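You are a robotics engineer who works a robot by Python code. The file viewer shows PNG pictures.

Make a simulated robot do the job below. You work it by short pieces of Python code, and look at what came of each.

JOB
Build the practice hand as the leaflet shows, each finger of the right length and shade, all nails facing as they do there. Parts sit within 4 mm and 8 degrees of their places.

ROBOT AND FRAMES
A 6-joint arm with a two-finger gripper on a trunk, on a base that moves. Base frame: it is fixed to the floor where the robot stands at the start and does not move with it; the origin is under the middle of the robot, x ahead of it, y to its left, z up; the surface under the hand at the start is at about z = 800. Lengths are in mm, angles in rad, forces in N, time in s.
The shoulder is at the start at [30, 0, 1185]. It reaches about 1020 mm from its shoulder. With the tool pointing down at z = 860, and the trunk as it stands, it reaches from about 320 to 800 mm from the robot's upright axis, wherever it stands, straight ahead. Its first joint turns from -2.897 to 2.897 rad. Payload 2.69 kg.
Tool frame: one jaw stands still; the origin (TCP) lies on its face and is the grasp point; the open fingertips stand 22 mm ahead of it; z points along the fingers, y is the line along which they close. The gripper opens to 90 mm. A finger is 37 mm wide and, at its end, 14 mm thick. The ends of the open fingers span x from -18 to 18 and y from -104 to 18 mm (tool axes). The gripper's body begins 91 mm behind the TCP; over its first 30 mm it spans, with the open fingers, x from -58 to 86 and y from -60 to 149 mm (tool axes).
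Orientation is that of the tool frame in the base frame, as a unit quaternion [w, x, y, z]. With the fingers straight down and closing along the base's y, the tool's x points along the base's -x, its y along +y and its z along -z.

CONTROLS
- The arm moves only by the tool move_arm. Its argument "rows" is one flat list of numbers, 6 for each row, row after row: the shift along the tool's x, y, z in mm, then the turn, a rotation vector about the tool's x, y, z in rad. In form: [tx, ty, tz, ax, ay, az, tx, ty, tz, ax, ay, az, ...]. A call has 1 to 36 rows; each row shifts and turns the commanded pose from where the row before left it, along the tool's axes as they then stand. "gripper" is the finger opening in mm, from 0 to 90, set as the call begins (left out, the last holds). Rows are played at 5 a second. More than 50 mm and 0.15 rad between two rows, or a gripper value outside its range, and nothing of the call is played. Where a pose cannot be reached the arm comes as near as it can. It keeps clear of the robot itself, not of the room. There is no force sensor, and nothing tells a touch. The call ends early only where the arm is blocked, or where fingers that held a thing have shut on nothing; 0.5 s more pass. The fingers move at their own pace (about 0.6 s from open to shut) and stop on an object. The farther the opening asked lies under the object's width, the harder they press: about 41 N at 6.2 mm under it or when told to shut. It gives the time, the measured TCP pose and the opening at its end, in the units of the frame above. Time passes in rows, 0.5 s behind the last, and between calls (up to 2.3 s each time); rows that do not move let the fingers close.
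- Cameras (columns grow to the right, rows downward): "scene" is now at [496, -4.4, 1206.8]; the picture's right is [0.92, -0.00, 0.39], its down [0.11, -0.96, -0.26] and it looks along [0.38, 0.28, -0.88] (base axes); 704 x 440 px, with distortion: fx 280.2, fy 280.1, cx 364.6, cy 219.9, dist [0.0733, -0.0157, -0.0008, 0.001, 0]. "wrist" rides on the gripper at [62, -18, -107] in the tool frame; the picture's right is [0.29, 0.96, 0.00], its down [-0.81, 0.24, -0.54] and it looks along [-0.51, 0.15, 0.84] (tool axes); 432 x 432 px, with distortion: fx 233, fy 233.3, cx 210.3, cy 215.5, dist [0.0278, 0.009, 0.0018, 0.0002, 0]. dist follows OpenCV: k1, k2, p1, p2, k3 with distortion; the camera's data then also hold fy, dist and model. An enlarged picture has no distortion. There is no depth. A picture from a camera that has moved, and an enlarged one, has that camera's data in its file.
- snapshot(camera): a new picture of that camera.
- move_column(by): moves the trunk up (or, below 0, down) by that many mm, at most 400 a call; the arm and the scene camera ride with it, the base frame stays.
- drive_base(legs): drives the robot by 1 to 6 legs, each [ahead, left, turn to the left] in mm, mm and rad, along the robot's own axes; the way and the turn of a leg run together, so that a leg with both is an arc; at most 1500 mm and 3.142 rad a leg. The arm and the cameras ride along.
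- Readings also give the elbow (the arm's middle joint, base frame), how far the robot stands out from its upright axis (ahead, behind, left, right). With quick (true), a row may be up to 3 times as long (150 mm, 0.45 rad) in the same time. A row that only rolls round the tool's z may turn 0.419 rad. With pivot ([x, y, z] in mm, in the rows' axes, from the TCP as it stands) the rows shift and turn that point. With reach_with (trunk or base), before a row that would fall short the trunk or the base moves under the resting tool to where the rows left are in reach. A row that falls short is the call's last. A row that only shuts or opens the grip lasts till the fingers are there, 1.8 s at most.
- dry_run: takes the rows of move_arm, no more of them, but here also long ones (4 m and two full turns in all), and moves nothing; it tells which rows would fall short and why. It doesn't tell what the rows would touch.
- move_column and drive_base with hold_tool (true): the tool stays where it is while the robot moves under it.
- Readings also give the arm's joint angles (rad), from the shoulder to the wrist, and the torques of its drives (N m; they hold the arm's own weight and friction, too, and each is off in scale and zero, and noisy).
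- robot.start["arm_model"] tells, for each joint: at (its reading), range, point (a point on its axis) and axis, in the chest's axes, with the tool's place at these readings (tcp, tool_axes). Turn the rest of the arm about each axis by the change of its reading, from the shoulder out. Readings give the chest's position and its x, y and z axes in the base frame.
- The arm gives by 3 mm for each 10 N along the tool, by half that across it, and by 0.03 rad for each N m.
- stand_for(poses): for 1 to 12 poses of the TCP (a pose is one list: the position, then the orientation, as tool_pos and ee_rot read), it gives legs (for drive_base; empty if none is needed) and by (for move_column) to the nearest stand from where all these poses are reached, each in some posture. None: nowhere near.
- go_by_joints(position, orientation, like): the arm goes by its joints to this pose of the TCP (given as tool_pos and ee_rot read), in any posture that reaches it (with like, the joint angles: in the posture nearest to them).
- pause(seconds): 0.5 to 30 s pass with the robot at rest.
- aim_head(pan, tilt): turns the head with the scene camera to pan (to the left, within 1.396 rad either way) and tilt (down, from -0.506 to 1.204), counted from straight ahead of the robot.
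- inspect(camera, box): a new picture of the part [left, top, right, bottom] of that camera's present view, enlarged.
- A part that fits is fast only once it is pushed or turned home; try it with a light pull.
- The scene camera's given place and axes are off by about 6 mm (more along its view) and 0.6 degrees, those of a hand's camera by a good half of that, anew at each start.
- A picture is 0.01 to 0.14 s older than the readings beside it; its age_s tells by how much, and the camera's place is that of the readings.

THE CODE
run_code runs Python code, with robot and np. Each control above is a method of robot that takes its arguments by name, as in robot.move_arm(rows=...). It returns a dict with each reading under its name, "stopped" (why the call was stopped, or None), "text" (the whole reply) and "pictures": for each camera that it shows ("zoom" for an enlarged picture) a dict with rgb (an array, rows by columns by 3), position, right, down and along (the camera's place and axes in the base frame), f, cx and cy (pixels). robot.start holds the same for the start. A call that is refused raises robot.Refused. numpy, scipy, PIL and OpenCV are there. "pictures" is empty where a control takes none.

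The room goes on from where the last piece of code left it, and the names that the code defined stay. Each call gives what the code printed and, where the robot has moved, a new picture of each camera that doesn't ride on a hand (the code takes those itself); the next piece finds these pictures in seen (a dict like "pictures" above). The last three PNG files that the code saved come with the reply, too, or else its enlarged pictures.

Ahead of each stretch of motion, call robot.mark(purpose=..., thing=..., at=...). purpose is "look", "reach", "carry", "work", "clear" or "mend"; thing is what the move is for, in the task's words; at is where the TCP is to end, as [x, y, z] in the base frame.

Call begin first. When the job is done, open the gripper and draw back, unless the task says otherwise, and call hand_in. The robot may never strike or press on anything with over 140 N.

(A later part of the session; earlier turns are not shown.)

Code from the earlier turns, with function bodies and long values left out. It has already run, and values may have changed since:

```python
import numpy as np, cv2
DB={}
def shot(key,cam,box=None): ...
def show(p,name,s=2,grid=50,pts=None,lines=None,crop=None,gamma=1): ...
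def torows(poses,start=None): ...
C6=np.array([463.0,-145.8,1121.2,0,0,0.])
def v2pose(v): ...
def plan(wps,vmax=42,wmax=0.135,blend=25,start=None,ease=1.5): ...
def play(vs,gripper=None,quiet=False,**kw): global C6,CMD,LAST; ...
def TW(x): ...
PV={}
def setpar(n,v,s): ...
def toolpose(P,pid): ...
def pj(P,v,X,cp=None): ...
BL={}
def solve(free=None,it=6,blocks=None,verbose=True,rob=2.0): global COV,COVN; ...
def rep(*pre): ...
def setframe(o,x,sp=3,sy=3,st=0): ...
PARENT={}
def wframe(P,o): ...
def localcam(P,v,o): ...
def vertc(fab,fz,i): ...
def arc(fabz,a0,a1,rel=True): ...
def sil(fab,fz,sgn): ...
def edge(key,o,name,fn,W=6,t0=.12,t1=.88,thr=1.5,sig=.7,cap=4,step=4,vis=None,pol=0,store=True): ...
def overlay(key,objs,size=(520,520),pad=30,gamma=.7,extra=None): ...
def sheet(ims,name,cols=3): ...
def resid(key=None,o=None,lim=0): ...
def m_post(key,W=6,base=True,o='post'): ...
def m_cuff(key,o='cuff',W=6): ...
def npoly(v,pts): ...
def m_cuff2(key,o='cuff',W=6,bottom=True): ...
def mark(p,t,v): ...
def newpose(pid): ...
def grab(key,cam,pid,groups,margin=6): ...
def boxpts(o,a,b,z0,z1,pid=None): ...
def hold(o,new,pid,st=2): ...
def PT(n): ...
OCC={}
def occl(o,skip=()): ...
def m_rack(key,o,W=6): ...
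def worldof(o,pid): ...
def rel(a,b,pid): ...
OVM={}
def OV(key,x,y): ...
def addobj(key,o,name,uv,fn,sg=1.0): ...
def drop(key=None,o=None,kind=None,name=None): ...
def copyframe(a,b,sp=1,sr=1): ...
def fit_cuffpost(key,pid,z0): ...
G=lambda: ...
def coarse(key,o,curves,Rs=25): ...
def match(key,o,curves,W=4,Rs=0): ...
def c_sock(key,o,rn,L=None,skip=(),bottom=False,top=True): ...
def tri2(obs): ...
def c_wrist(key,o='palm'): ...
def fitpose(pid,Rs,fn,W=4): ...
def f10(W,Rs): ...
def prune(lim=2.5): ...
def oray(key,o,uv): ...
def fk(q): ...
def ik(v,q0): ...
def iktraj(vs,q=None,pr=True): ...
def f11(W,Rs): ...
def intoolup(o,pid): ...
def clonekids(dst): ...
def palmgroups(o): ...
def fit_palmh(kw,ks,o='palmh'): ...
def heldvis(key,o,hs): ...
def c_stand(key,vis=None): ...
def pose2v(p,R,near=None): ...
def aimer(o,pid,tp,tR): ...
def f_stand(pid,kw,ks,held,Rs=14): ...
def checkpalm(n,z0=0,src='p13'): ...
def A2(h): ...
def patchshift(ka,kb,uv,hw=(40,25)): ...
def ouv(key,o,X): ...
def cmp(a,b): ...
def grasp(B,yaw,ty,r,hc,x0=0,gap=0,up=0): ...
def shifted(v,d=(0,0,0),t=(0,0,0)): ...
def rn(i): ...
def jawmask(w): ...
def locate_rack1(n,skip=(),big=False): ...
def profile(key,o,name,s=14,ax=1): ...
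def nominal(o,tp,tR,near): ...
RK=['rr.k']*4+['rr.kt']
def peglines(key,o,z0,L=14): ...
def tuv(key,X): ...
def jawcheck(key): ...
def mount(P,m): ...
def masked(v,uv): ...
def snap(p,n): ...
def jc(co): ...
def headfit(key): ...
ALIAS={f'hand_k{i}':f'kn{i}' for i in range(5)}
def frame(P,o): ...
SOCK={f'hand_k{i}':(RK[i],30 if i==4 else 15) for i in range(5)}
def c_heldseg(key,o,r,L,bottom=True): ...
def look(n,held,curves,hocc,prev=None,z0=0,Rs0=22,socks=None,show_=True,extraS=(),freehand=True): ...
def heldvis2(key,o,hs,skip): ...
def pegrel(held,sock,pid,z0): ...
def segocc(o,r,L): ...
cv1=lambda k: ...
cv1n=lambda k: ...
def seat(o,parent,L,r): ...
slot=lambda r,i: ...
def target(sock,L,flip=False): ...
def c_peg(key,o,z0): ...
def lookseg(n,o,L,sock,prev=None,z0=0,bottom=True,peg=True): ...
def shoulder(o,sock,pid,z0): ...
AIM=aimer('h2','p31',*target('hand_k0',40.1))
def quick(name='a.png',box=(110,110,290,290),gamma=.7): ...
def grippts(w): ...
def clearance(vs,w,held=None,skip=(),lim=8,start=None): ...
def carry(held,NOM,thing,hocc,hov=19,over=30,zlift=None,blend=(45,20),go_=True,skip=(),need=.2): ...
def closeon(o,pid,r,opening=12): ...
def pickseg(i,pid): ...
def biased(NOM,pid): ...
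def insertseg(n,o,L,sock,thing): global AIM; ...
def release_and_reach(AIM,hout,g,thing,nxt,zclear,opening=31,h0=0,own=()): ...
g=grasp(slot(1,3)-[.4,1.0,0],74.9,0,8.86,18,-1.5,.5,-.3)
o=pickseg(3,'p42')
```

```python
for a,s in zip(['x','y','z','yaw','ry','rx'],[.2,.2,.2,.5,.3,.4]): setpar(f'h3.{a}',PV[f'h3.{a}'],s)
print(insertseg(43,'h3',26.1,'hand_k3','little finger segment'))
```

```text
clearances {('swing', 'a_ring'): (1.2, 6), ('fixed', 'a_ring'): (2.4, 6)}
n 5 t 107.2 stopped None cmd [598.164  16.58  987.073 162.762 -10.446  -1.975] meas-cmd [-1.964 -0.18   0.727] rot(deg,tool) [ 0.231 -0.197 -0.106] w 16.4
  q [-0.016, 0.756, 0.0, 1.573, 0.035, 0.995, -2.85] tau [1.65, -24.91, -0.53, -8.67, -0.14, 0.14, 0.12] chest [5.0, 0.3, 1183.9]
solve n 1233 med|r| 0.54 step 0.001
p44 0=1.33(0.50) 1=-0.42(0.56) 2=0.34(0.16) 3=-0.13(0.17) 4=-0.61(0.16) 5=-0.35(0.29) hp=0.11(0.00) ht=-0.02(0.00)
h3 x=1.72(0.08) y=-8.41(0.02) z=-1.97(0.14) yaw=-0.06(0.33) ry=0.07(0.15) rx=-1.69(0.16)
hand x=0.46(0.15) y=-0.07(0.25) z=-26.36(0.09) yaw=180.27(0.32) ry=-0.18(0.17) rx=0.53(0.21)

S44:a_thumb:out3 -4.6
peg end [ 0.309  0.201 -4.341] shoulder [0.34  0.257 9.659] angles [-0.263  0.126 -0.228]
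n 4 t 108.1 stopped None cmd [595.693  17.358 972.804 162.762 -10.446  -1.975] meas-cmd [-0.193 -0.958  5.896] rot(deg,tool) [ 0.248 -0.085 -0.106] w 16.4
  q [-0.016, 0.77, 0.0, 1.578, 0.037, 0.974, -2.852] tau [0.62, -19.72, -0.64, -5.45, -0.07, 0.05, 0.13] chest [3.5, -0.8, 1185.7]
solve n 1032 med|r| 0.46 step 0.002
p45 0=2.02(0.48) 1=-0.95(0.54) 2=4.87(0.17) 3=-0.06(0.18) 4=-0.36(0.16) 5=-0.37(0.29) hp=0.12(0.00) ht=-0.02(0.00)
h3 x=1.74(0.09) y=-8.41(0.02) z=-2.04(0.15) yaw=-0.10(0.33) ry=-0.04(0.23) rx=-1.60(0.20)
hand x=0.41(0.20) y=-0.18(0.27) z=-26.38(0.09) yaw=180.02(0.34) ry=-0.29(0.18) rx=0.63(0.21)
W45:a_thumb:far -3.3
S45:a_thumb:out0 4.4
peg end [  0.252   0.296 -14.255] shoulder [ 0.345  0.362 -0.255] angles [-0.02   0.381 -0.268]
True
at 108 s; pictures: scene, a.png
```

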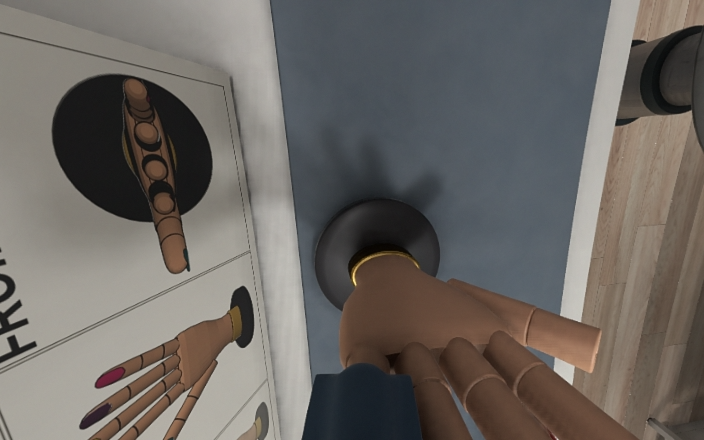

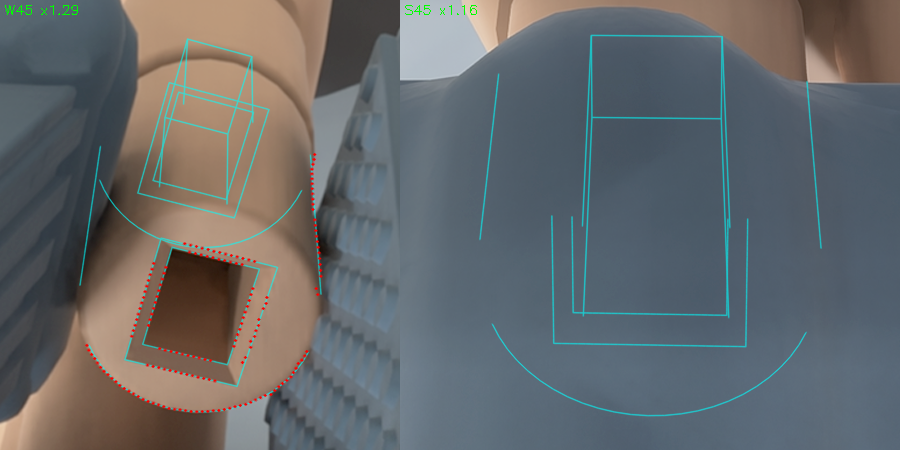

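```python
seat('a_little','hand_k3',26.1,'rr.f')
from scipy.spatial import ConvexHull
PROF=[(9.0,.5),(8.8,19),(8.5,26.5),(7.2,33.5),(4.5,38.8),(1.2,41.3)]
for j,(r,z) in enumerate(PROF): setpar(f'tp.r{j}',r,.6); setpar(f'tp.z{j}',z,[.1,.5,1.5,1.5,1.5,1.5][j])
setpar('tp.s',1.167,.03)
def c_tip(key,o,big,skip=(),held=False,bottom=True):
    c,_=localcam(PV,DB[key],o); th=np.arange(0,360,4)*np.pi/180; J=np.repeat(np.arange(6),len(th)); TH=np.tile(th,6)
    def pts(P,J,TH):
        r=np.array([P[f'tp.r{j}'] for j in range(6)])*(P['tp.s'] if big else 1); z=np.array([P[f'tp.z{j}'] for j in range(6)])
        return np.c_[r[J]*np.cos(TH),r[J]*np.sin(TH),z[J]]
    X=pts(PV,J,TH); d=np.array([0,0,20])-c; d/=np.linalg.norm(d); e1=np.cross(d,[.1,.9,.2]); e1/=np.linalg.norm(e1); e2=np.cross(d,e1)
    U=np.c_[(X-c)@e1,(X-c)@e2]/((X-c)@d)[:,None]; h=ConvexHull(U).vertices; h=np.r_[h,h[0]]; s=np.r_[0,np.cumsum(np.linalg.norm(np.diff(U[h],axis=0),axis=1))]; s/=s[-1]
    def fn(P,c,t): Y=pts(P,J[h],TH[h]); return np.stack([np.interp(t,s,Y[:,k]) for k in range(3)],1)
    k=1.167 if big else 1; N=np.array([[sx*x*k,y*k,z] for x,y,z in[(0,10,17.5),(5,8,18),(7.6,5,24),(7.6,4.3,38),(5,6,45),(0,9,47.5),(5,8.5,30)] for sx in(1,-1)])
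    NU=(np.c_[(N-c)@e1,(N-c)@e2]/((N-c)@d)[:,None]).astype(np.float32); NH=cv2.convexHull(NU); oc=occl(o,skip)
    def vis(X,c):
        V=np.c_[(X-c)@e1,(X-c)@e2]/((X-c)@d)[:,None]; ok=oc(X,c)&np.array([cv2.pointPolygonTest(NH,(float(a),float(b)),False)<0 for a,b in V])
        if held: p,R=wframe(PV,o); Xt=p+X@R.T; ok&=~((Xt[:,1]<-15*k)&(Xt[:,2]>2)&(Xt[:,2]<32))
        if not bottom: ok&=X[:,2]>2
        return ok
    return [(f'o{i}',fn,dict(t0=i/4+.002,t1=(i+1)/4-.002,vis=vis,cap=6,sig=1,thr=1)) for i in range(4)]
TY=[0,0,180,0,180]; TN=['red','purple','pink','teal','yellow']
for i in range(5):
    o=f'tip{i}'; PARENT[o]='rack2'; setframe(o,[-80+40*i,0,0,TY[i]],.4,3,.2); setpar(o+'.z',0,.05); OCC[o]=(o,11.3 if i==3 else 9.8,0,47)
headfit('S42b'); m_rack('S42b','rack1',8); m_rack('S42b','rack2',8)
match('W42','seg3',c_sock('W42','seg3','rr.f','seg3.z'),4,0)
VT={'S0':range(5),'S1a':[0,1],'W10':range(5),'S23':[1,2,3],'S42b':[2,3,4]}
for W in (10,6,4):
    for k,I in VT.items():
        for i in I: o=f'tip{i}'; match(k,o,c_tip(k,o,i==3,(o,)),W*(2 if k in('S23','S42b') else 1),0)
    m_rack('S42b','rack1',W); m_rack('S42b','rack2',W)
    solve(free=lambda n:n[:3] in('tp.','tip','p42'),blocks=[k for k in BL if str(k[2]).startswith('tip') or k[1] in('S42b','W42')])
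rep('tp',*[f'tip{i}' for i in range(5)])
sheet([overlay('W10',['tip0','tip1','tip2']),overlay('S23',['tip1','tip2']),overlay('S42b',['tip3'],pad=100)],'a.png')
def topview(key,o,z,s=16):
    v=DB[key]; x,y=np.meshgrid(np.arange(-14*s,14*s)/s,14-np.arange(28*s)/s); uv=pj(PV,v,np.c_[x.ravel(),y.ravel(),z+0*x.ravel()],localcam(PV,v,o)).reshape(*x.shape,2).astype(np.float32)
    im=cv2.remap(v['rgb'],uv[...,0],uv[...,1],cv2.INTER_CUBIC)
    for a in range(-10,11,5):
        for b in range(-10,11,5): cv2.drawMarker(im,((a+14)*s,(14-b)*s),(0,255,0),0,7)
    return im
sheet([topview('S42b','tip3',36)],'b.png')
```

```text
solve n 2183 med|r| 0.67 step 0.415
solve n 2281 med|r| 0.61 step 2.847
solve n 2216 med|r| 0.56 step 0.238
tp r0=8.97(0.02) z0=0.26(0.05) r1=8.79(0.02) z1=18.92(0.50) r2=8.47(0.03) z2=27.70(0.23) r3=7.15(0.03) z3=35.19(0.09) r4=4.36(0.05) z4=39.81(0.05) r5=1.24(0.51) z5=41.24(0.25) s=1.18(0.00)
tip0 x=-80.21(0.05) y=-0.02(0.04) z=-0.03(0.04) yaw=-0.31(2.70) ry=0.11(0.12) rx=0.03(0.11)
tip1 x=-40.13(0.03) y=-0.02(0.02) z=0.02(0.04) yaw=-0.30(2.08) ry=0.02(0.07) rx=0.09(0.06)
tip2 x=-0.11(0.05) y=0.12(0.03) z=0.00(0.04) yaw=182.73(1.02) ry=-0.21(0.08) rx=-0.09(0.06)
tip3 x=40.38(0.07) y=0.48(0.07) z=-0.05(0.04) yaw=-0.07(1.82) ry=-0.11(0.13) rx=-0.75(0.14)
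tip4 x=80.33(0.05) y=0.03(0.05) z=-0.01(0.04) yaw=181.14(2.56) ry=-0.10(0.12) rx=0.19(0.12)
at 108 s; pictures: a.png, b.png
```

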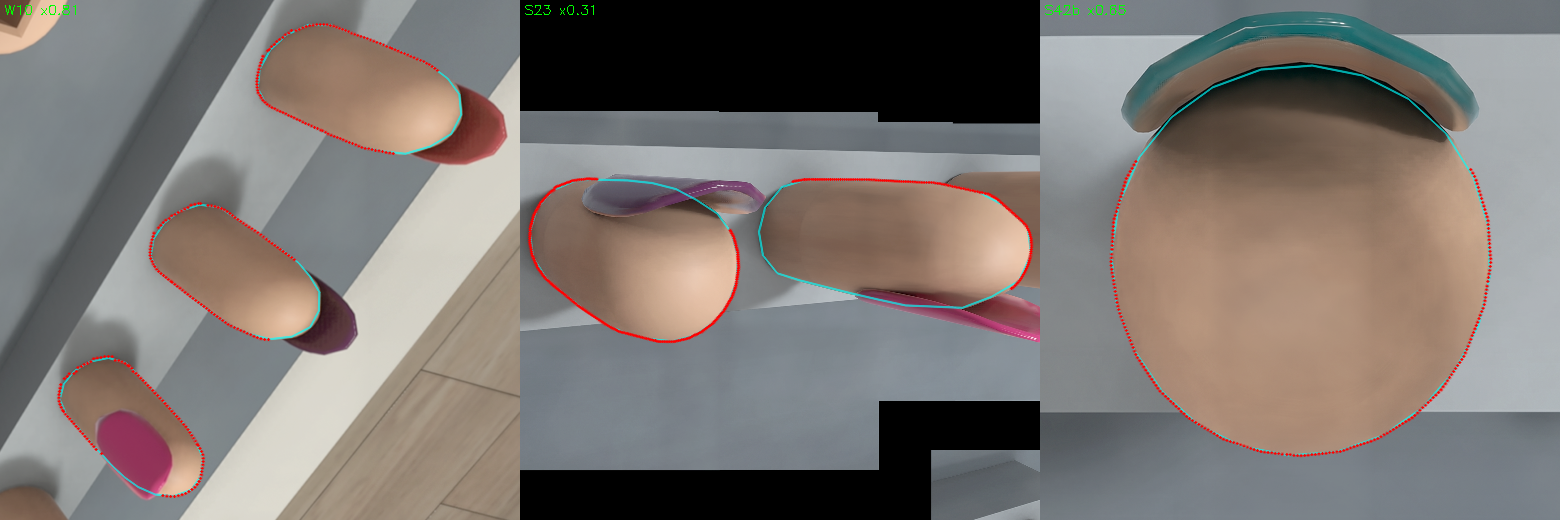

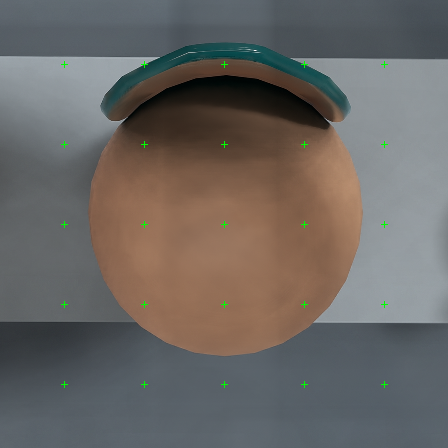

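```python
import inspect as _i
def c_tip(key,o,big,skip=(),held=False,bottom=True):
    pre='tq' if big else 'tp'
    c,_=localcam(PV,DB[key],o); th=np.arange(0,360,4)*np.pi/180; J=np.repeat(np.arange(6),len(th)); TH=np.tile(th,6)
    def pts(P,J,TH):
        r=np.array([P[f'{pre}.r{j}'] for j in range(6)]); z=np.array([P[f'{pre}.z{j}'] for j in range(6)])
        return np.c_[r[J]*np.cos(TH),r[J]*np.sin(TH),z[J]]
    X=pts(PV,J,TH); d=np.array([0,0,20])-c; d/=np.linalg.norm(d); e1=np.cross(d,[.1,.9,.2]); e1/=np.linalg.norm(e1); e2=np.cross(d,e1)
    U=np.c_[(X-c)@e1,(X-c)@e2]/((X-c)@d)[:,None]; h=ConvexHull(U).vertices; h=np.r_[h,h[0]]; s=np.r_[0,np.cumsum(np.linalg.norm(np.diff(U[h],axis=0),axis=1))]; s/=s[-1]
    def fn(P,c,t): Y=pts(P,J[h],TH[h]); return np.stack([np.interp(t,s,Y[:,k]) for k in range(3)],1)
    k=1.167 if big else 1; N=np.array([[sx*x*k,y*k,z] for x,y,z in[(0,10,17.5),(5,8,18),(7.6,5,24),(7.6,4.3,38),(5,6,45),(0,9,47.5),(5,8.5,30)] for sx in(1,-1)])
    NU=(np.c_[(N-c)@e1,(N-c)@e2]/((N-c)@d)[:,None]).astype(np.float32); NH=cv2.convexHull(NU); oc=occl(o,skip)
    def vis(X,c):
        V=np.c_[(X-c)@e1,(X-c)@e2]/((X-c)@d)[:,None]; ok=oc(X,c)&np.array([cv2.pointPolygonTest(NH,(float(a),float(b)),False)<0 for a,b in V])
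        if held: p,R=wframe(PV,o); Xt=p+X@R.T; ok&=~((Xt[:,1]<-15*k)&(Xt[:,2]>2)&(Xt[:,2]<32))
        if not bottom: ok&=X[:,2]>2
        return ok
    return [(f'o{i}',fn,dict(t0=i/4+.002,t1=(i+1)/4-.002,vis=vis,cap=6,sig=1,thr=1)) for i in range(4)]
for j in range(6): setpar(f'tq.r{j}',PV[f'tp.r{j}']*1.167,[.03,.03,.05,.1,.2,.3][j]); setpar(f'tq.z{j}',PV[f'tp.z{j}'],[.05,.5,.7,.7,.7,.7][j])
for i in range(5):
    o=f'tip{i}'; setframe(o,[(-80+40*i)*1.003,0,0,TY[i]],.1,0,.05); setpar(o+'.z',0,.05)
for W in (8,5,4):
    for k,I in VT.items():
        for i in I: o=f'tip{i}'; match(k,o,c_tip(k,o,i==3,(o,)),W*(2 if k in('S23','S42b') else 1),0)
    solve(free=lambda n:n[:3] in('tp.','tq.','tip','p42','p23'),blocks=[k for k in BL if str(k[2]).startswith('tip') or k[1] in('S42b','W42','S23','W23')])
rep('tp','tq',*[f'tip{i}' for i in range(5)]); resid(o='tip3')
gT=grasp(slot(2,3)-[0,.5,0],-105.1,22,10.4,17.6,3,1.5,.3)
a=shifted(AIM(3),t=(0,1.8,0)); b=shifted(AIM(62),t=(0,2.5,0)); c=shifted(gT,t=(0,2,0)); c[2]=930; d=shifted(gT,(0,0,14),(0,1,0))
m=(b+c)/2; m[2]=b[2]; m[4]=0; c2=c.copy(); c2[2]=960
vsT=np.vstack([[a],plan([b,m,c2,d],start=a,blend=[16,60,35],wmax=.146),shifted(gT,(0,0,5),(0,.5,0)),shifted(gT,(0,0,1)),gT]); iktraj(vsT); clearance(vsT[1:],34,start=a,lim=15)
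sheet([overlay(k,['tip3'],(300,300)) for k in('S0','W10','S23','S42b')],'a.png',4)
```

```text
solve n 4094 med|r| 0.48 step 0.041
solve n 4085 med|r| 0.48 step 0.005
solve n 4036 med|r| 0.46 step 0.021
tp r0=8.95(0.02) z0=0.30(0.05) r1=8.79(0.02) z1=18.69(0.45) r2=8.40(0.04) z2=27.89(0.31) r3=7.22(0.04) z3=35.11(0.09) r4=4.45(0.05) z4=39.73(0.06) r5=1.21(0.58) z5=41.28(0.27) s=1.18
tq r0=10.47(0.03) z0=0.24(0.05) r1=10.25(0.03) z1=18.86(0.50) r2=9.96(0.04) z2=27.45(0.28) r3=8.19(0.04) z3=35.58(0.16) r4=5.24(0.09) z4=39.70(0.07) r5=1.45(0.30) z5=41.24(0.70)
tip0 x=-80.19(0.03) y=-0.02(0.03) z=-0.03(0.04) yaw=0.00 ry=0.02(0.05) rx=0.01(0.05)
tip1 x=-40.14(0.02) y=-0.03(0.02) z=0.02(0.04) yaw=0.00 ry=0.01(0.04) rx=0.03(0.04)
tip2 x=-0.12(0.03) y=0.03(0.02) z=0.05(0.03) yaw=180.00 ry=-0.05(0.04) rx=-0.02(0.04)
tip3 x=40.12(0.04) y=0.05(0.04) z=-0.01(0.05) yaw=0.00 ry=-0.00(0.05) rx=0.00(0.05)
tip4 x=80.52(0.04) y=0.32(0.03) z=-0.09(0.04) yaw=180.00 ry=-0.00(0.05) rx=-0.01(0.05)
S0:tip3:o0 0.1 | S0:tip3:o3 -0.2 | W10:tip3:o0 -0.2 | W10:tip3:o1 0.4 | W10:tip3:o2 -0.3 | W10:tip3:o3 0.2 | S23:tip3:o3 0.3 | S42b:tip3:o0 5.5 | S42b:tip3:o1 4.9 | S42b:tip3:o2 -1.8 | S42b:tip3:o3 -3.7
41 end [-0.49  0.91  0.    1.84  1.18  0.3   1.2 ] maxstep [0.02 0.08 0.   0.04 0.17 0.1  0.18] min|q6| 0.3 max|q5|,|q7| [1.18 2.85]
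clearances {('fixed', 'hand_k2'): (10.4, 0), ('fixed', 'hand_k3'): (8.6, 0), ('fixed', 'a_ring'): (4.3, 0), ('fixed', 'a_little'): (0.9, 0), ('swing', 'a_little'): (12.8, 0), ('fixed', 'tip3'): (0.8, 40), ('swing', 'tip3'): (8.9, 36), ('fixed', 'tip2'): (4.3, 40)}
at 108 s; pictures: a.png
```

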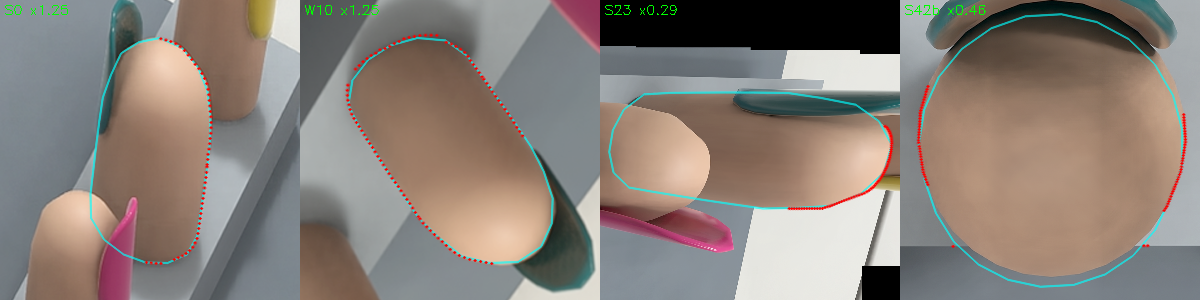

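```python
for j in range(6): setpar(f'tq.r{j}',PV[f'tp.r{j}']*1.167,.05); setpar(f'tq.z{j}',PV[f'tp.z{j}'],.2)
setframe('tip4',[80.24,0,0,180],.1,0,.05); drop('S42b');drop('W42')
hvT=shifted(gT,(0,0,55),(0,.5,0))
vsT=np.vstack([[a],plan([b,m,c2,hvT],start=a,blend=[16,60,45],wmax=.1495,ease=1.2)]); iktraj(vsT); clearance(vsT[1:],34,start=a,lim=15)
rw=np.array(torows([v2pose(v) for v in vsT],v2pose(AIM(0)))).reshape(-1,6); print(np.linalg.norm(rw[:,:3],axis=1).max(),np.linalg.norm(rw[:,3:],axis=1).max())
if len(vsT)<=36:
    mark('clear','little finger segment',b); play([AIM(0),AIM(0)],gripper=34,quiet=True)
    mark('reach','teal thumb tip',gT); play(vsT)
    p=shot('_t','wrist'); show(p,'a.png',1.5,gamma=.7)
```

```text
35 end [-0.49  0.8   0.    1.87  0.95  0.34  1.44] maxstep [0.03 0.05 0.   0.04 0.16 0.11 0.19] min|q6| 0.34 max|q5|,|q7| [0.95 2.85]
clearances {('fixed', 'hand_k2'): (10.4, 0), ('fixed', 'hand_k3'): (8.6, 0), ('fixed', 'a_ring'): (4.3, 0), ('fixed', 'a_little'): (0.9, 0), ('swing', 'a_little'): (12.9, 0), ('fixed', 'tip3'): (10.8, 34)}
30.066979456509763 0.14909549142623152
n 35 t 117.5 stopped None cmd [ 515.457  334.014  905.212 -105.1     22.       0.   ] meas-cmd [-0.657 -0.014  5.188] rot(deg,tool) [0.236 0.254 0.015] w 33.6
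  q [-0.492, 0.777, 0.0, 1.885, 0.956, 0.346, 1.436] tau [1.48, -23.66, -0.7, -6.34, 0.06, -0.15, 0.11] chest [3.4, 2.3, 1184.0]
at 118 s; pictures: scene, a.png
```

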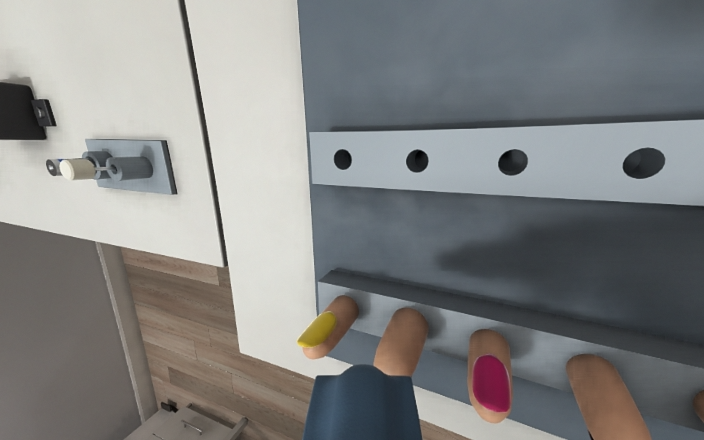

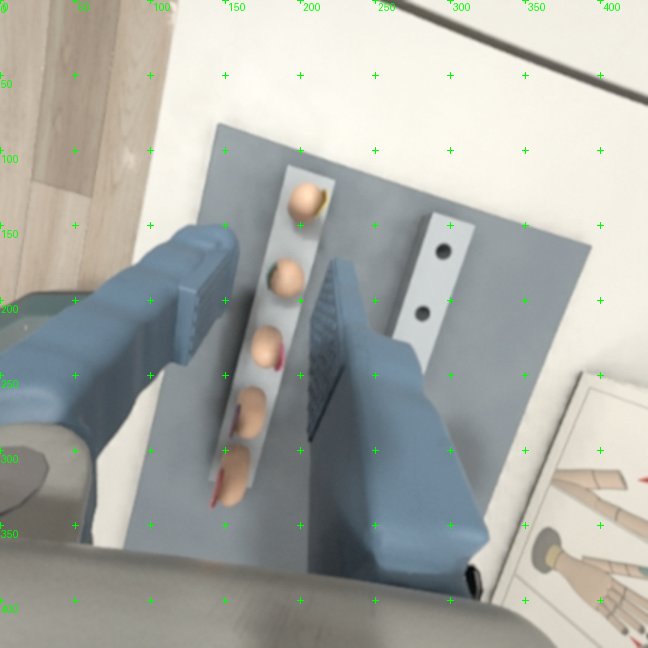

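```python
TIPS={0,1,2,3,4}
def locate_rack2(n,prev=None,z0=0,skip=()):
    pid,kw,ks=f'p{n}',f'W{n}',f'S{n}'; newpose(pid)
    for i in range(6): setpar(f'{pid}.{i}',(PV[f'{prev}.{i}'] if prev else 0)+(z0 if i==2 else 0),[1.5,1.5,2,.35,.35,.35][i])
    gs=[boxpts(f'tip{i}',10,14,-3,44) for i in TIPS]+[boxpts('rack2',100,14,-15,0)[:4],boxpts('rack2',100,14,-15,0)[4:]]
    grab(kw,'wrist',pid,gs); grab(ks,'scene',pid,gs+[TW([[-16,9,22],[16,9,22]])]); DB[kw]['mask']=jawmask(LAST['width']); headfit(ks)
    for Rs in (26,8,0,0):
        for k in (kw,ks):
            for i in TIPS-set(skip): o=f'tip{i}'; match(k,o,c_tip(k,o,i==3,(o,)),4,Rs)
            if Rs<10: m_rack(k,'rack2',5)
        solve(free=lambda x:x.startswith(pid+'.'),blocks=[k for k in BL if k[1] in(kw,ks)],verbose=not Rs,it=10)
    rep(pid); sheet([overlay(k,[f'tip{i}' for i in TIPS]+(['rack2'] if len(TIPS)<3 else []),(600,600)) for k in(kw,ks)],'a.png')
locate_rack2(46,z0=2); print(intoolup('tip3','p46'))
sheet([overlay('W46',['tip3'],(500,500)),overlay('W46',['tip2'],(500,500)),overlay('S46',['tip3','tip2'],(500,500))],'b.png')
```

```text
solve n 1828 med|r| 0.73 step 0.002
solve n 1826 med|r| 0.73 step 0.001
p46 0=0.70(0.06) 1=-0.15(0.03) 2=3.17(0.02) 3=0.34(0.04) 4=0.21(0.02) 5=-0.01(0.02) hp=0.08(0.00) ht=-0.15(0.00)
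[ 25.272 -12.815 -81.244 179.843  22.21   -0.37 ]
at 118 s; pictures: a.png, b.png
```

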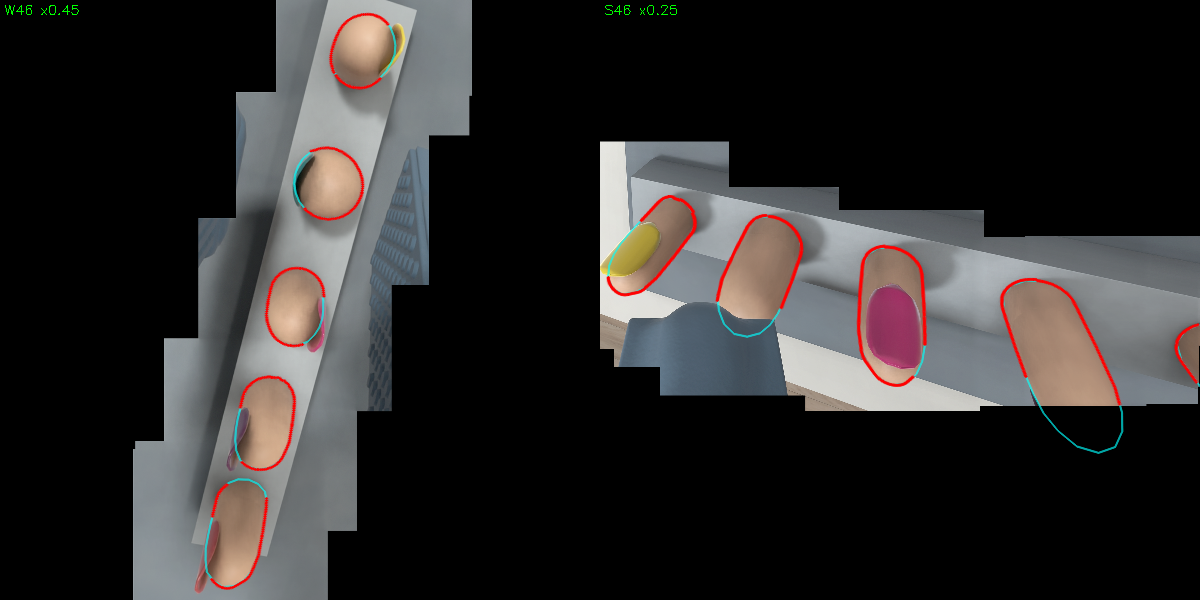

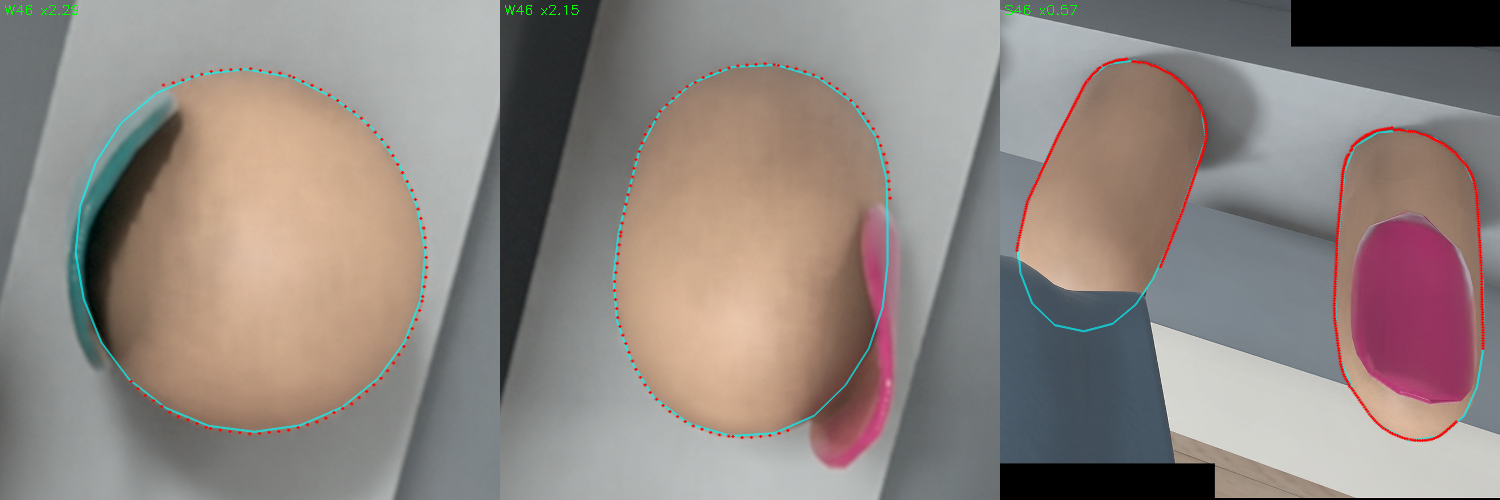

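```python
drop('W46');drop('S46')
B=wframe(PV,'tip3')[0]
gT=grasp(B-[.7,-.15,0],-105.1,21.8,10.4,16.8,-4,.6,0); gT[5]=-.3
vs=[shifted(gT,(0,0,z),(0,y,0)) for z,y in[(49,1.8),(34,1.6),(18,1.2),(7,.6),(2,.1),(0,0)]]; clearance(vs,34,lim=6)
play(vs); setpar('p46.2',1,1); locate_rack2(47,'p46'); x=intoolup('tip3','p47'); print(x)
t,S=toolpose(PV,'p47'); print('corner above rack',(t+S@[-16,2,22])[2]-B[2],'nose',(t+S@[-4,-20,10.5])[2]-B[2])
```

```text
clearances {('fixed', 'tip3'): (-1.1, 5), ('fixed', 'tip2'): (3.2, 6)}
n 6 t 119.0 stopped None cmd [ 515.091  341.463  851.723 -105.1     21.8     -0.3  ] meas-cmd [-0.291  0.837  1.877] rot(deg,tool) [ 0.061 -0.387 -0.263] w 33.6
  q [-0.511, 0.897, 0.0, 1.841, 1.131, 0.291, 1.265] tau [1.01, -25.3, -0.73, -6.04, 0.04, -0.1, 0.13] chest [3.6, 2.5, 1184.0]
solve n 979 med|r| 0.54 step 0.001
solve n 981 med|r| 0.54 step 0.001
p47 0=1.28(0.02) 1=1.06(0.02) 2=1.17(0.02) 3=0.18(0.05) 4=-0.33(0.02) 5=-0.21(0.02) hp=0.13(0.00) ht=-0.15(0.00)
[ 11.702 -11.35  -26.736 179.836  21.47    0.135]
corner above rack 2.8786221693910647 nose 17.898911363718184
at 119 s; pictures: scene, a.png
```

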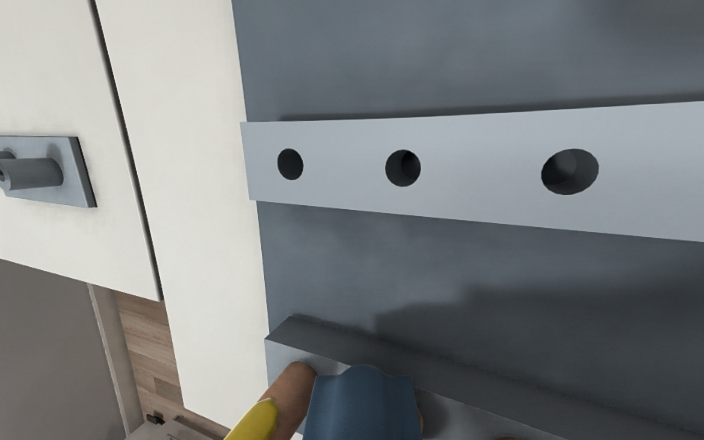

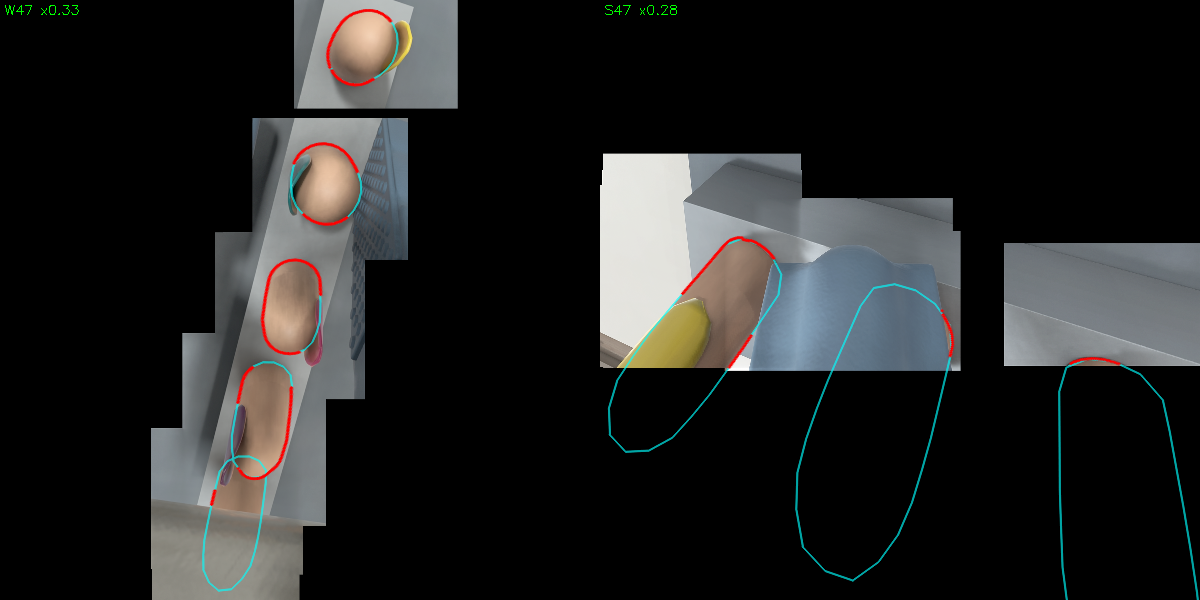

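```python
drop('W47');drop('S47')
g=shifted(C6,(0,0,-1.3),(0,-.6,0)); r=play([g,g,g],gripper=14)
locate_rack2(48,'p47',skip=(3,)); x=intoolup('tip3','p48'); print(x)
PARENT['t3']='toolup'; setframe('t3',x,.4,0,1.2)
def heldtip(k,o,big,bottom=True): return c_tip(k,o,big,held=True,bottom=bottom)
for Rs in(8,0):
    DB['W48']['nomask']=True
    for k in('W48','S48'): match(k,'t3',heldtip(k,'t3',True),4,Rs if k[0]=='W' else 0)
    solve(free=lambda n:n.startswith('t3.'),blocks=[k for k in BL if k[2]=='t3'])
rep('t3'); sheet([overlay('W48',['t3'],pad=90),overlay('S48',['t3'],extra=peglines('S48','t3',0))],'a.png'); drop('W48');drop('S48')
```

```text
n 3 t 120.0 stopped None cmd [ 514.512  341.62   850.42  -105.1     21.8     -0.3  ] meas-cmd [0.388 0.18  1.78 ] rot(deg,tool) [ 0.093 -0.157  0.164] w 18.0
  q [-0.511, 0.901, 0.0, 1.843, 1.15, 0.29, 1.251] tau [0.59, -24.28, -0.39, -5.88, -0.02, 0.02, 0.12] chest [3.5, 2.3, 1184.0]
solve n 821 med|r| 0.39 step 0.001
solve n 819 med|r| 0.39 step 0.001
p48 0=1.39(0.02) 1=0.07(0.02) 2=0.96(0.02) 3=0.08(0.05) 4=-0.24(0.02) 5=0.09(0.02) hp=0.14(0.00) ht=-0.15(0.00)
[  10.389  -11.092  -25.637 -179.83    21.557    0.237]
solve n 99 med|r| 0.88 step 0.016
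solve n 104 med|r| 0.62 step 0.002
t3 x=10.25(0.03) y=-10.08(0.08) z=-25.14(0.08) yaw=-179.83 ry=22.31(0.11) rx=0.10(0.19)
at 120 s; pictures: scene, a.png
```

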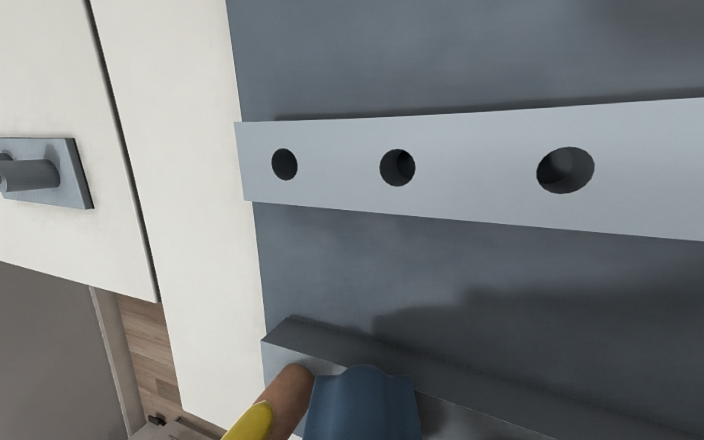

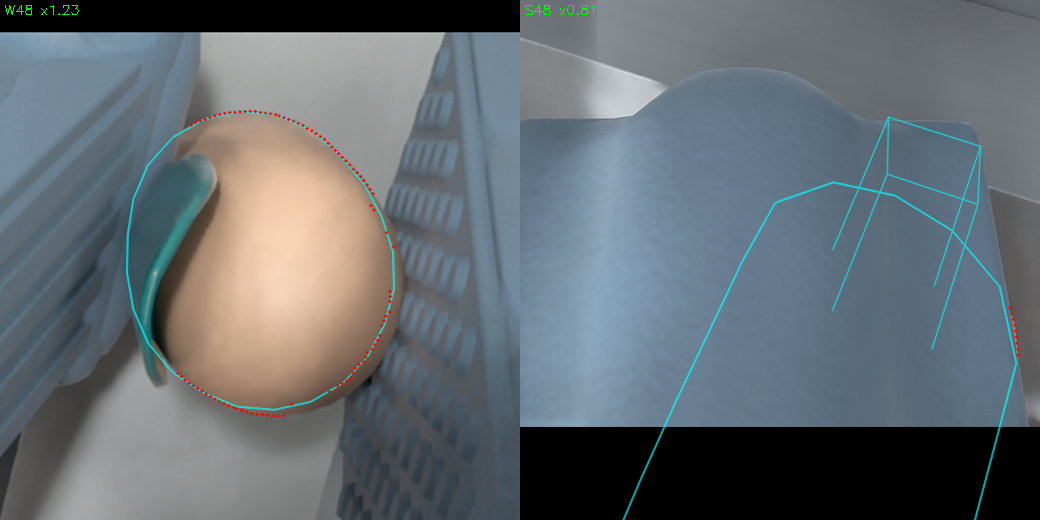

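```python
def fitheld(o,big,kw,ks,Ws=(12,8,4),bottom=True):
    for W in Ws:
        DB[kw]['nomask']=True
        for k in(kw,ks): match(k,o,heldtip(k,o,big,bottom),W,0)
        DB[kw]['nomask']=False
        solve(free=lambda n:n.startswith(o+'.'),blocks=[k for k in BL if k[2]==o and k[1] in(kw,ks)],rob=W/2,verbose=W==Ws[-1])
    rep(o)
setframe('t3',[10.35,-10.3,-25.6,-179.83,21.6,1.0],.5,0,2); setpar('t3.z',-25.6,.2)
fitheld('t3',True,'W48','S48')
def crop(key,uv,hw,s,gamma=.7):
    M=np.array([[s,0,s*(hw-uv[0])],[0,s,s*(hw-uv[1])]],float); OVM[key]=M
    im=cv2.warpAffine(DB[key]['rgb'],M,(int(2*hw*s),)*2,flags=cv2.INTER_CUBIC); return (255*(im/255)**gamma).astype(np.uint8)
sheet([overlay('W48',['t3'],pad=50),crop('W47',ouv('W47','tip3',[0,0,25]),173.4,1.5),crop('W48',ouv('W48','t3',[0,0,25]),173.4,1.5)],'a.png'); drop('W48');drop('S48')
```

```text
solve n 129 med|r| 0.36 step 0.002
t3 x=10.23(0.03) y=-10.14(0.09) z=-25.12(0.08) yaw=-179.83 ry=21.90(0.10) rx=1.81(0.20)
at 120 s; pictures: a.png
```

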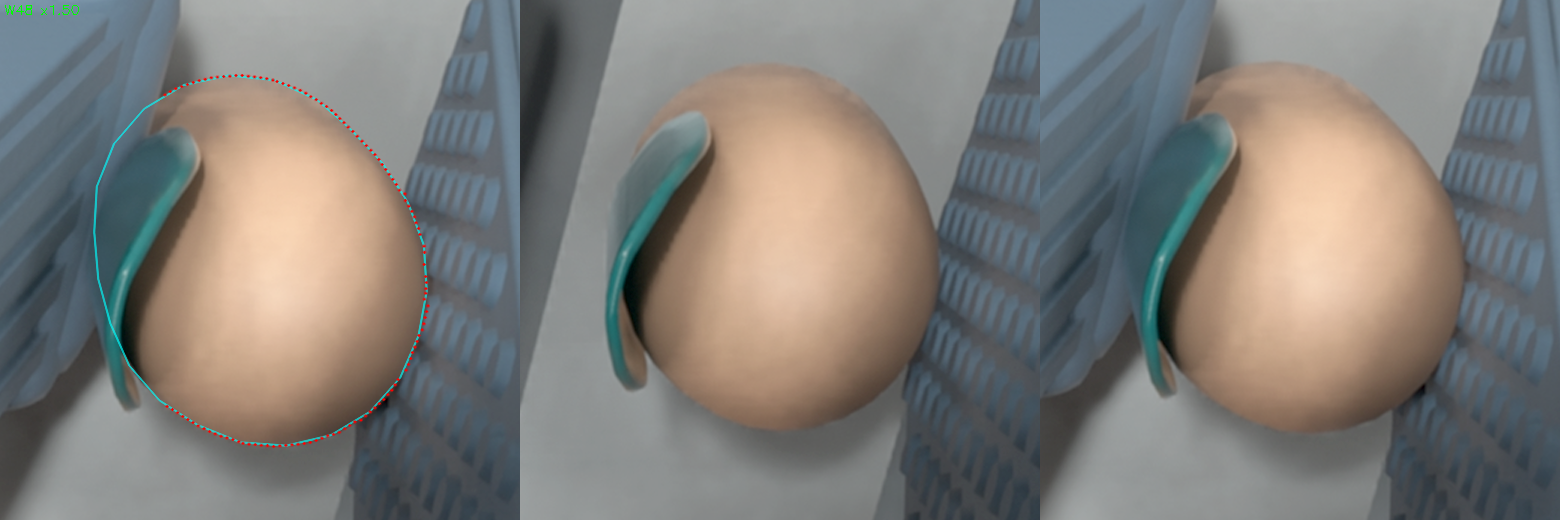

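```python
def tipocc(o,r): return [(o,r+.8,-.5,46),(o,5.5,-15,0)]
TIPS.discard(3); OCC.pop('tip3')
for a,s in zip(['x','y','z','yaw','ry','rx'],[.3,.3,.3,0,.7,1]): setpar(f't3.{a}',PV[f't3.{a}'],s)
rep('a_thumb','a_index','a_middle','a_ring')
def reseat(o,L):
    for a,v,s in zip(['x','y','z','yaw','ry','rx'],[0,0,L,0,0,0],[.3,.3,.1,1.5,.4,.4]): setpar(f'{o}.{a}',v,s)
for o,L in[('a_thumb',26.1),('a_index',40.1),('a_middle',52.2),('a_ring',40.1),('a_little',26.1)]: reseat(o,L)
NOM=nominal('t3',*target('a_thumb',0),-17); print(NOM(0))
carry('t3',NOM,'teal thumb tip',tipocc('t3',10),hov=22,over=28,zlift=955)
p=shot('_t','wrist'); show(p,'a.png',1.5,gamma=.7)
```

```text
a_thumb x=-0.10 y=-0.02 z=26.11 yaw=0.05 ry=-0.08 rx=0.17
a_index x=0.11 y=0.13 z=40.10 yaw=-0.00 ry=-0.16 rx=0.18
a_middle x=0.03 y=0.03 z=52.19 yaw=-0.10 ry=0.19 rx=-0.07
a_ring x=0.01 y=-0.22 z=40.10 yaw=0.09 ry=0.09 rx=-0.08
[474.748  72.418 960.869 -16.158 -13.954  -0.904]
20 end [-0.23  0.42  0.    2.32 -0.53  0.21  1.02] maxstep [0.05 0.09 0.   0.07 0.19 0.09 0.16] min|q6| 0.21 max|q5|,|q7| [1.15 1.63]
clearances {('fixed', 'tip2'): (2.6, 0), ('part', 'a_thumb'): (6.7, 20)}
n 20 t 124.3 stopped None cmd [462.47   76.338 978.699 -16.158 -13.954  -0.904] meas-cmd [-0.87  -0.038  2.801] rot(deg,tool) [0.019 0.163 0.277] w 18.0
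  q [-0.234, 0.41, 0.0, 2.321, -0.513, 0.218, 1.009] tau [1.65, -16.22, -0.55, -6.24, -0.19, -0.42, 0.15] chest [2.7, 0.9, 1184.1]
at 124 s; pictures: scene, a.png
```

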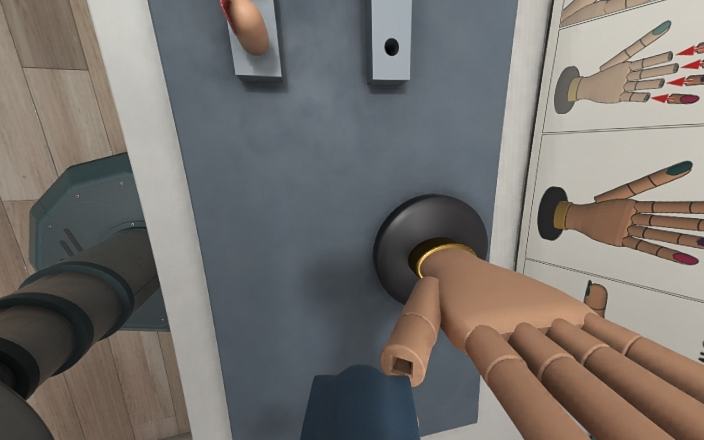

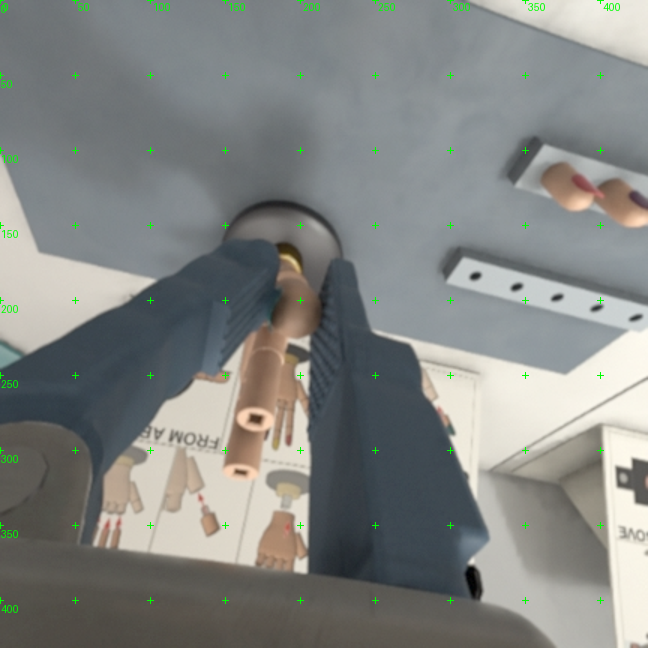

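```python
def look2(n,held,big,sock,prev=None,z0=0,Rs0=26,bottom=True,fitheld_=True):
    pid,kw,ks=f'p{n}',f'W{n}',f'S{n}'; newpose(pid); hocc=tipocc(held,10.5 if big else 9)
    for i in range(6): setpar(f'{pid}.{i}',(PV[f'{prev}.{i}'] if prev else [0,0,.8,0,0,0][i])+(z0 if i==2 else 0),[1.5,1.5,2,.35,.35,.35][i])
    CY={o:(SOCK[o][0],SOCK[o][1],True) for o in SOCK}; CY.update({o:(r,L,False) for o,(r,L) in CLOSED.items()})
    gs=[boxpts(o,11,11,-L,0) for o,(r,L,_) in CY.items() if o[:2]=='a_']
    grab(kw,'wrist',pid,[np.vstack([boxpts(held,11,11,-14,46)]+gs),boxpts('post',57,57,-60,-46)])
    grab(ks,'scene',pid,[np.vstack(gs+[boxpts('hand_k4',11,11,-30,0)]),boxpts('post',57,57,-60,-46),TW([[-16,9,22],[16,9,22]]),boxpts(held,11,11,-14,0)])
    DB[kw]['mask']=jawmask(LAST['width']); headfit(ks)
    for Rs in (Rs0,6,0):
        if fitheld_:
            DB[kw]['nomask']=True; match(kw,held,heldtip(kw,held,big,bottom),8 if Rs>10 else 4,0); DB[kw]['nomask']=False
            if Rs<10: match(ks,held,heldtip(ks,held,big,bottom),4,0)
        for k in(kw,ks):
            for o,(r,L,top) in CY.items():
                if Rs>10 and not top: continue
                C=c_sock(k,o,r,L,top=top)
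                for _,_,kk in C: kk['vis']=heldvis2(k,o,hocc,(o,'handbody',PARENT[o])+tuple(x for x in OCC if PARENT.get(x)==o))
                match(k,o,C,4,Rs if top else 0)
            match(k,'stand',c_stand(k,heldvis2(k,'stand',hocc,())),4,min(Rs,14))
        fr=(pid,held) if Rs>10 else (pid,held,'hand')+tuple(o for o in CY if o not in ALIAS)
        solve(free=lambda x:x.split('.')[0] in fr,blocks=[k for k in BL if k[1] in(kw,ks)],it=8,verbose=not Rs,rob=4 if Rs>10 else 2)
    rep(pid,held,'hand',sock); resid(kw,lim=2.5); resid(ks,lim=2.5); pegrel(held,sock,pid,0)
    sheet([overlay(kw,[held,sock],(420,480),extra=peglines(kw,held,0)),overlay(ks,[sock],(480,480),extra=peglines(ks,held,0)),overlay(kw,list(CY),(420,480))],'a.png')
    drop(kw);drop(ks)
CLOSED={f'hand_k{i}':(RK[i],30 if i==4 else 15) for i in range(5)}
for a,v,s in zip(['x','y','z','yaw','ry','rx'],[.3,-.1,-26.38,180.05,-.3,.2],[.3,.3,.1,.4,.3,.3]): setpar(f'hand.{a}',v,s)
look2(49,'t3',True,'a_thumb',z0=1)
```

```text
solve n 1561 med|r| 0.54 step 0.002
p49 0=0.26(0.45) 1=-0.63(0.65) 2=2.18(0.31) 3=0.31(0.19) 4=0.28(0.15) 5=-0.23(0.25) hp=-0.05(0.00) ht=-0.12(0.00)
t3 x=10.29(0.12) y=-10.08(0.10) z=-25.09(0.24) yaw=-179.83 ry=21.98(0.14) rx=1.67(0.20)
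hand x=0.05(0.17) y=-0.16(0.19) z=-26.40(0.09) yaw=179.79(0.25) ry=-0.21(0.17) rx=0.13(0.21)
a_thumb x=0.31(0.05) y=0.09(0.11) z=26.10(0.09) yaw=0.17(0.44) ry=-0.01(0.15) rx=0.04(0.36)
W49:a_thumb:sil-1 -2.6 | W49:hand_k1:sil1 3.1

peg end [-2.359 -0.046  9.366] shoulder [-2.422 -0.115 23.366] angles [ 0.648 -0.262  0.281]
at 124 s; pictures: a.png
```

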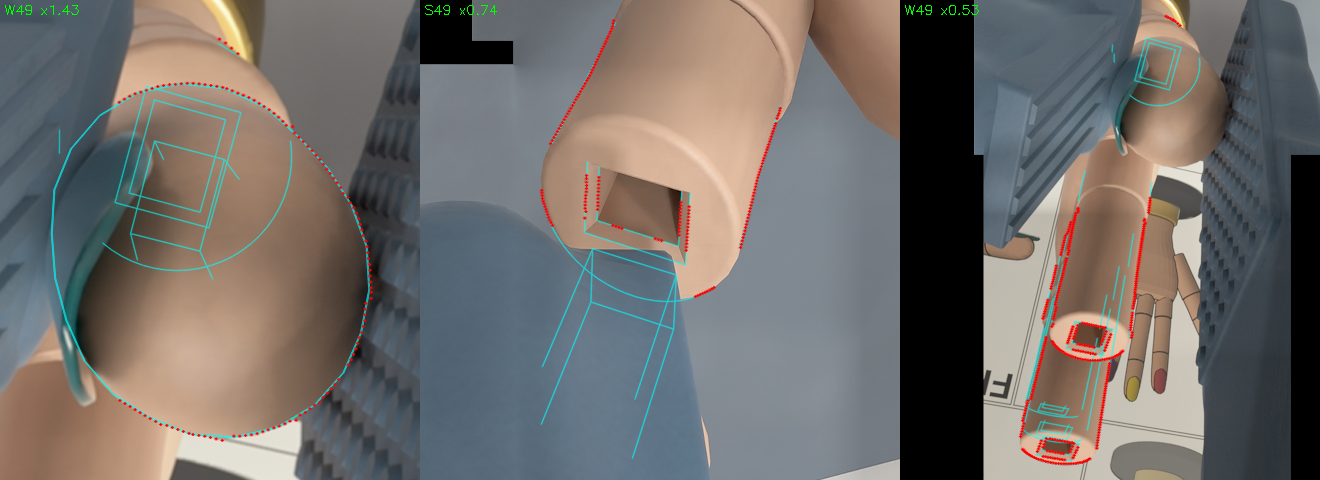

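```python
AIM=aimer('t3','p49',*target('a_thumb',0)); mark('work','teal thumb tip',AIM(0))
play([AIM(h) for h in(20.5,17.5,16.2)])
for a,s in zip(['x','y','z','yaw','ry','rx'],[.15,.15,.1,.5,.2,.3]): setpar(f'a_thumb.{a}',PV[f'a_thumb.{a}'],s)
for a,s in zip(['x','y','z','yaw','ry','rx'],[.15,.15,.2,0,.3,.4]): setpar(f't3.{a}',PV[f't3.{a}'],s)
look2(50,'t3',True,'a_thumb','p49')
```

```text
n 3 t 125.1 stopped None cmd [464.513  75.447 971.507 -16.669 -14.221  -1.529] meas-cmd [-0.713  1.553  2.793] rot(deg,tool) [ 0.134  0.025 -0.038] w 18.0
  q [-0.229, 0.428, 0.0, 2.327, -0.581, 0.187, 1.077] tau [0.88, -17.11, -0.6, -5.39, -0.28, -0.33, 0.21] chest [2.8, 0.8, 1184.1]
solve n 1485 med|r| 0.56 step 0.001
p50 0=-0.03(0.43) 1=-0.39(0.63) 2=2.01(0.30) 3=0.37(0.18) 4=0.23(0.15) 5=-0.51(0.25) hp=-0.05(0.00) ht=-0.12(0.00)
t3 x=10.25(0.08) y=-10.13(0.09) z=-25.11(0.16) yaw=-179.83 ry=21.91(0.11) rx=1.75(0.18)
hand x=0.18(0.16) y=-0.07(0.19) z=-26.39(0.09) yaw=179.74(0.25) ry=-0.26(0.16) rx=0.10(0.20)
a_thumb x=0.32(0.05) y=0.08(0.10) z=26.08(0.08) yaw=0.16(0.41) ry=0.01(0.12) rx=0.04(0.28)
W50:hand_k1:sil1 3.6 | W50:hand_k2:sil1 2.9

peg end [ 0.549 -0.019  2.327] shoulder [ 0.553 -0.026 16.327] angles [0.34  0.018 0.027]
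at 125 s; pictures: scene, a.png
```

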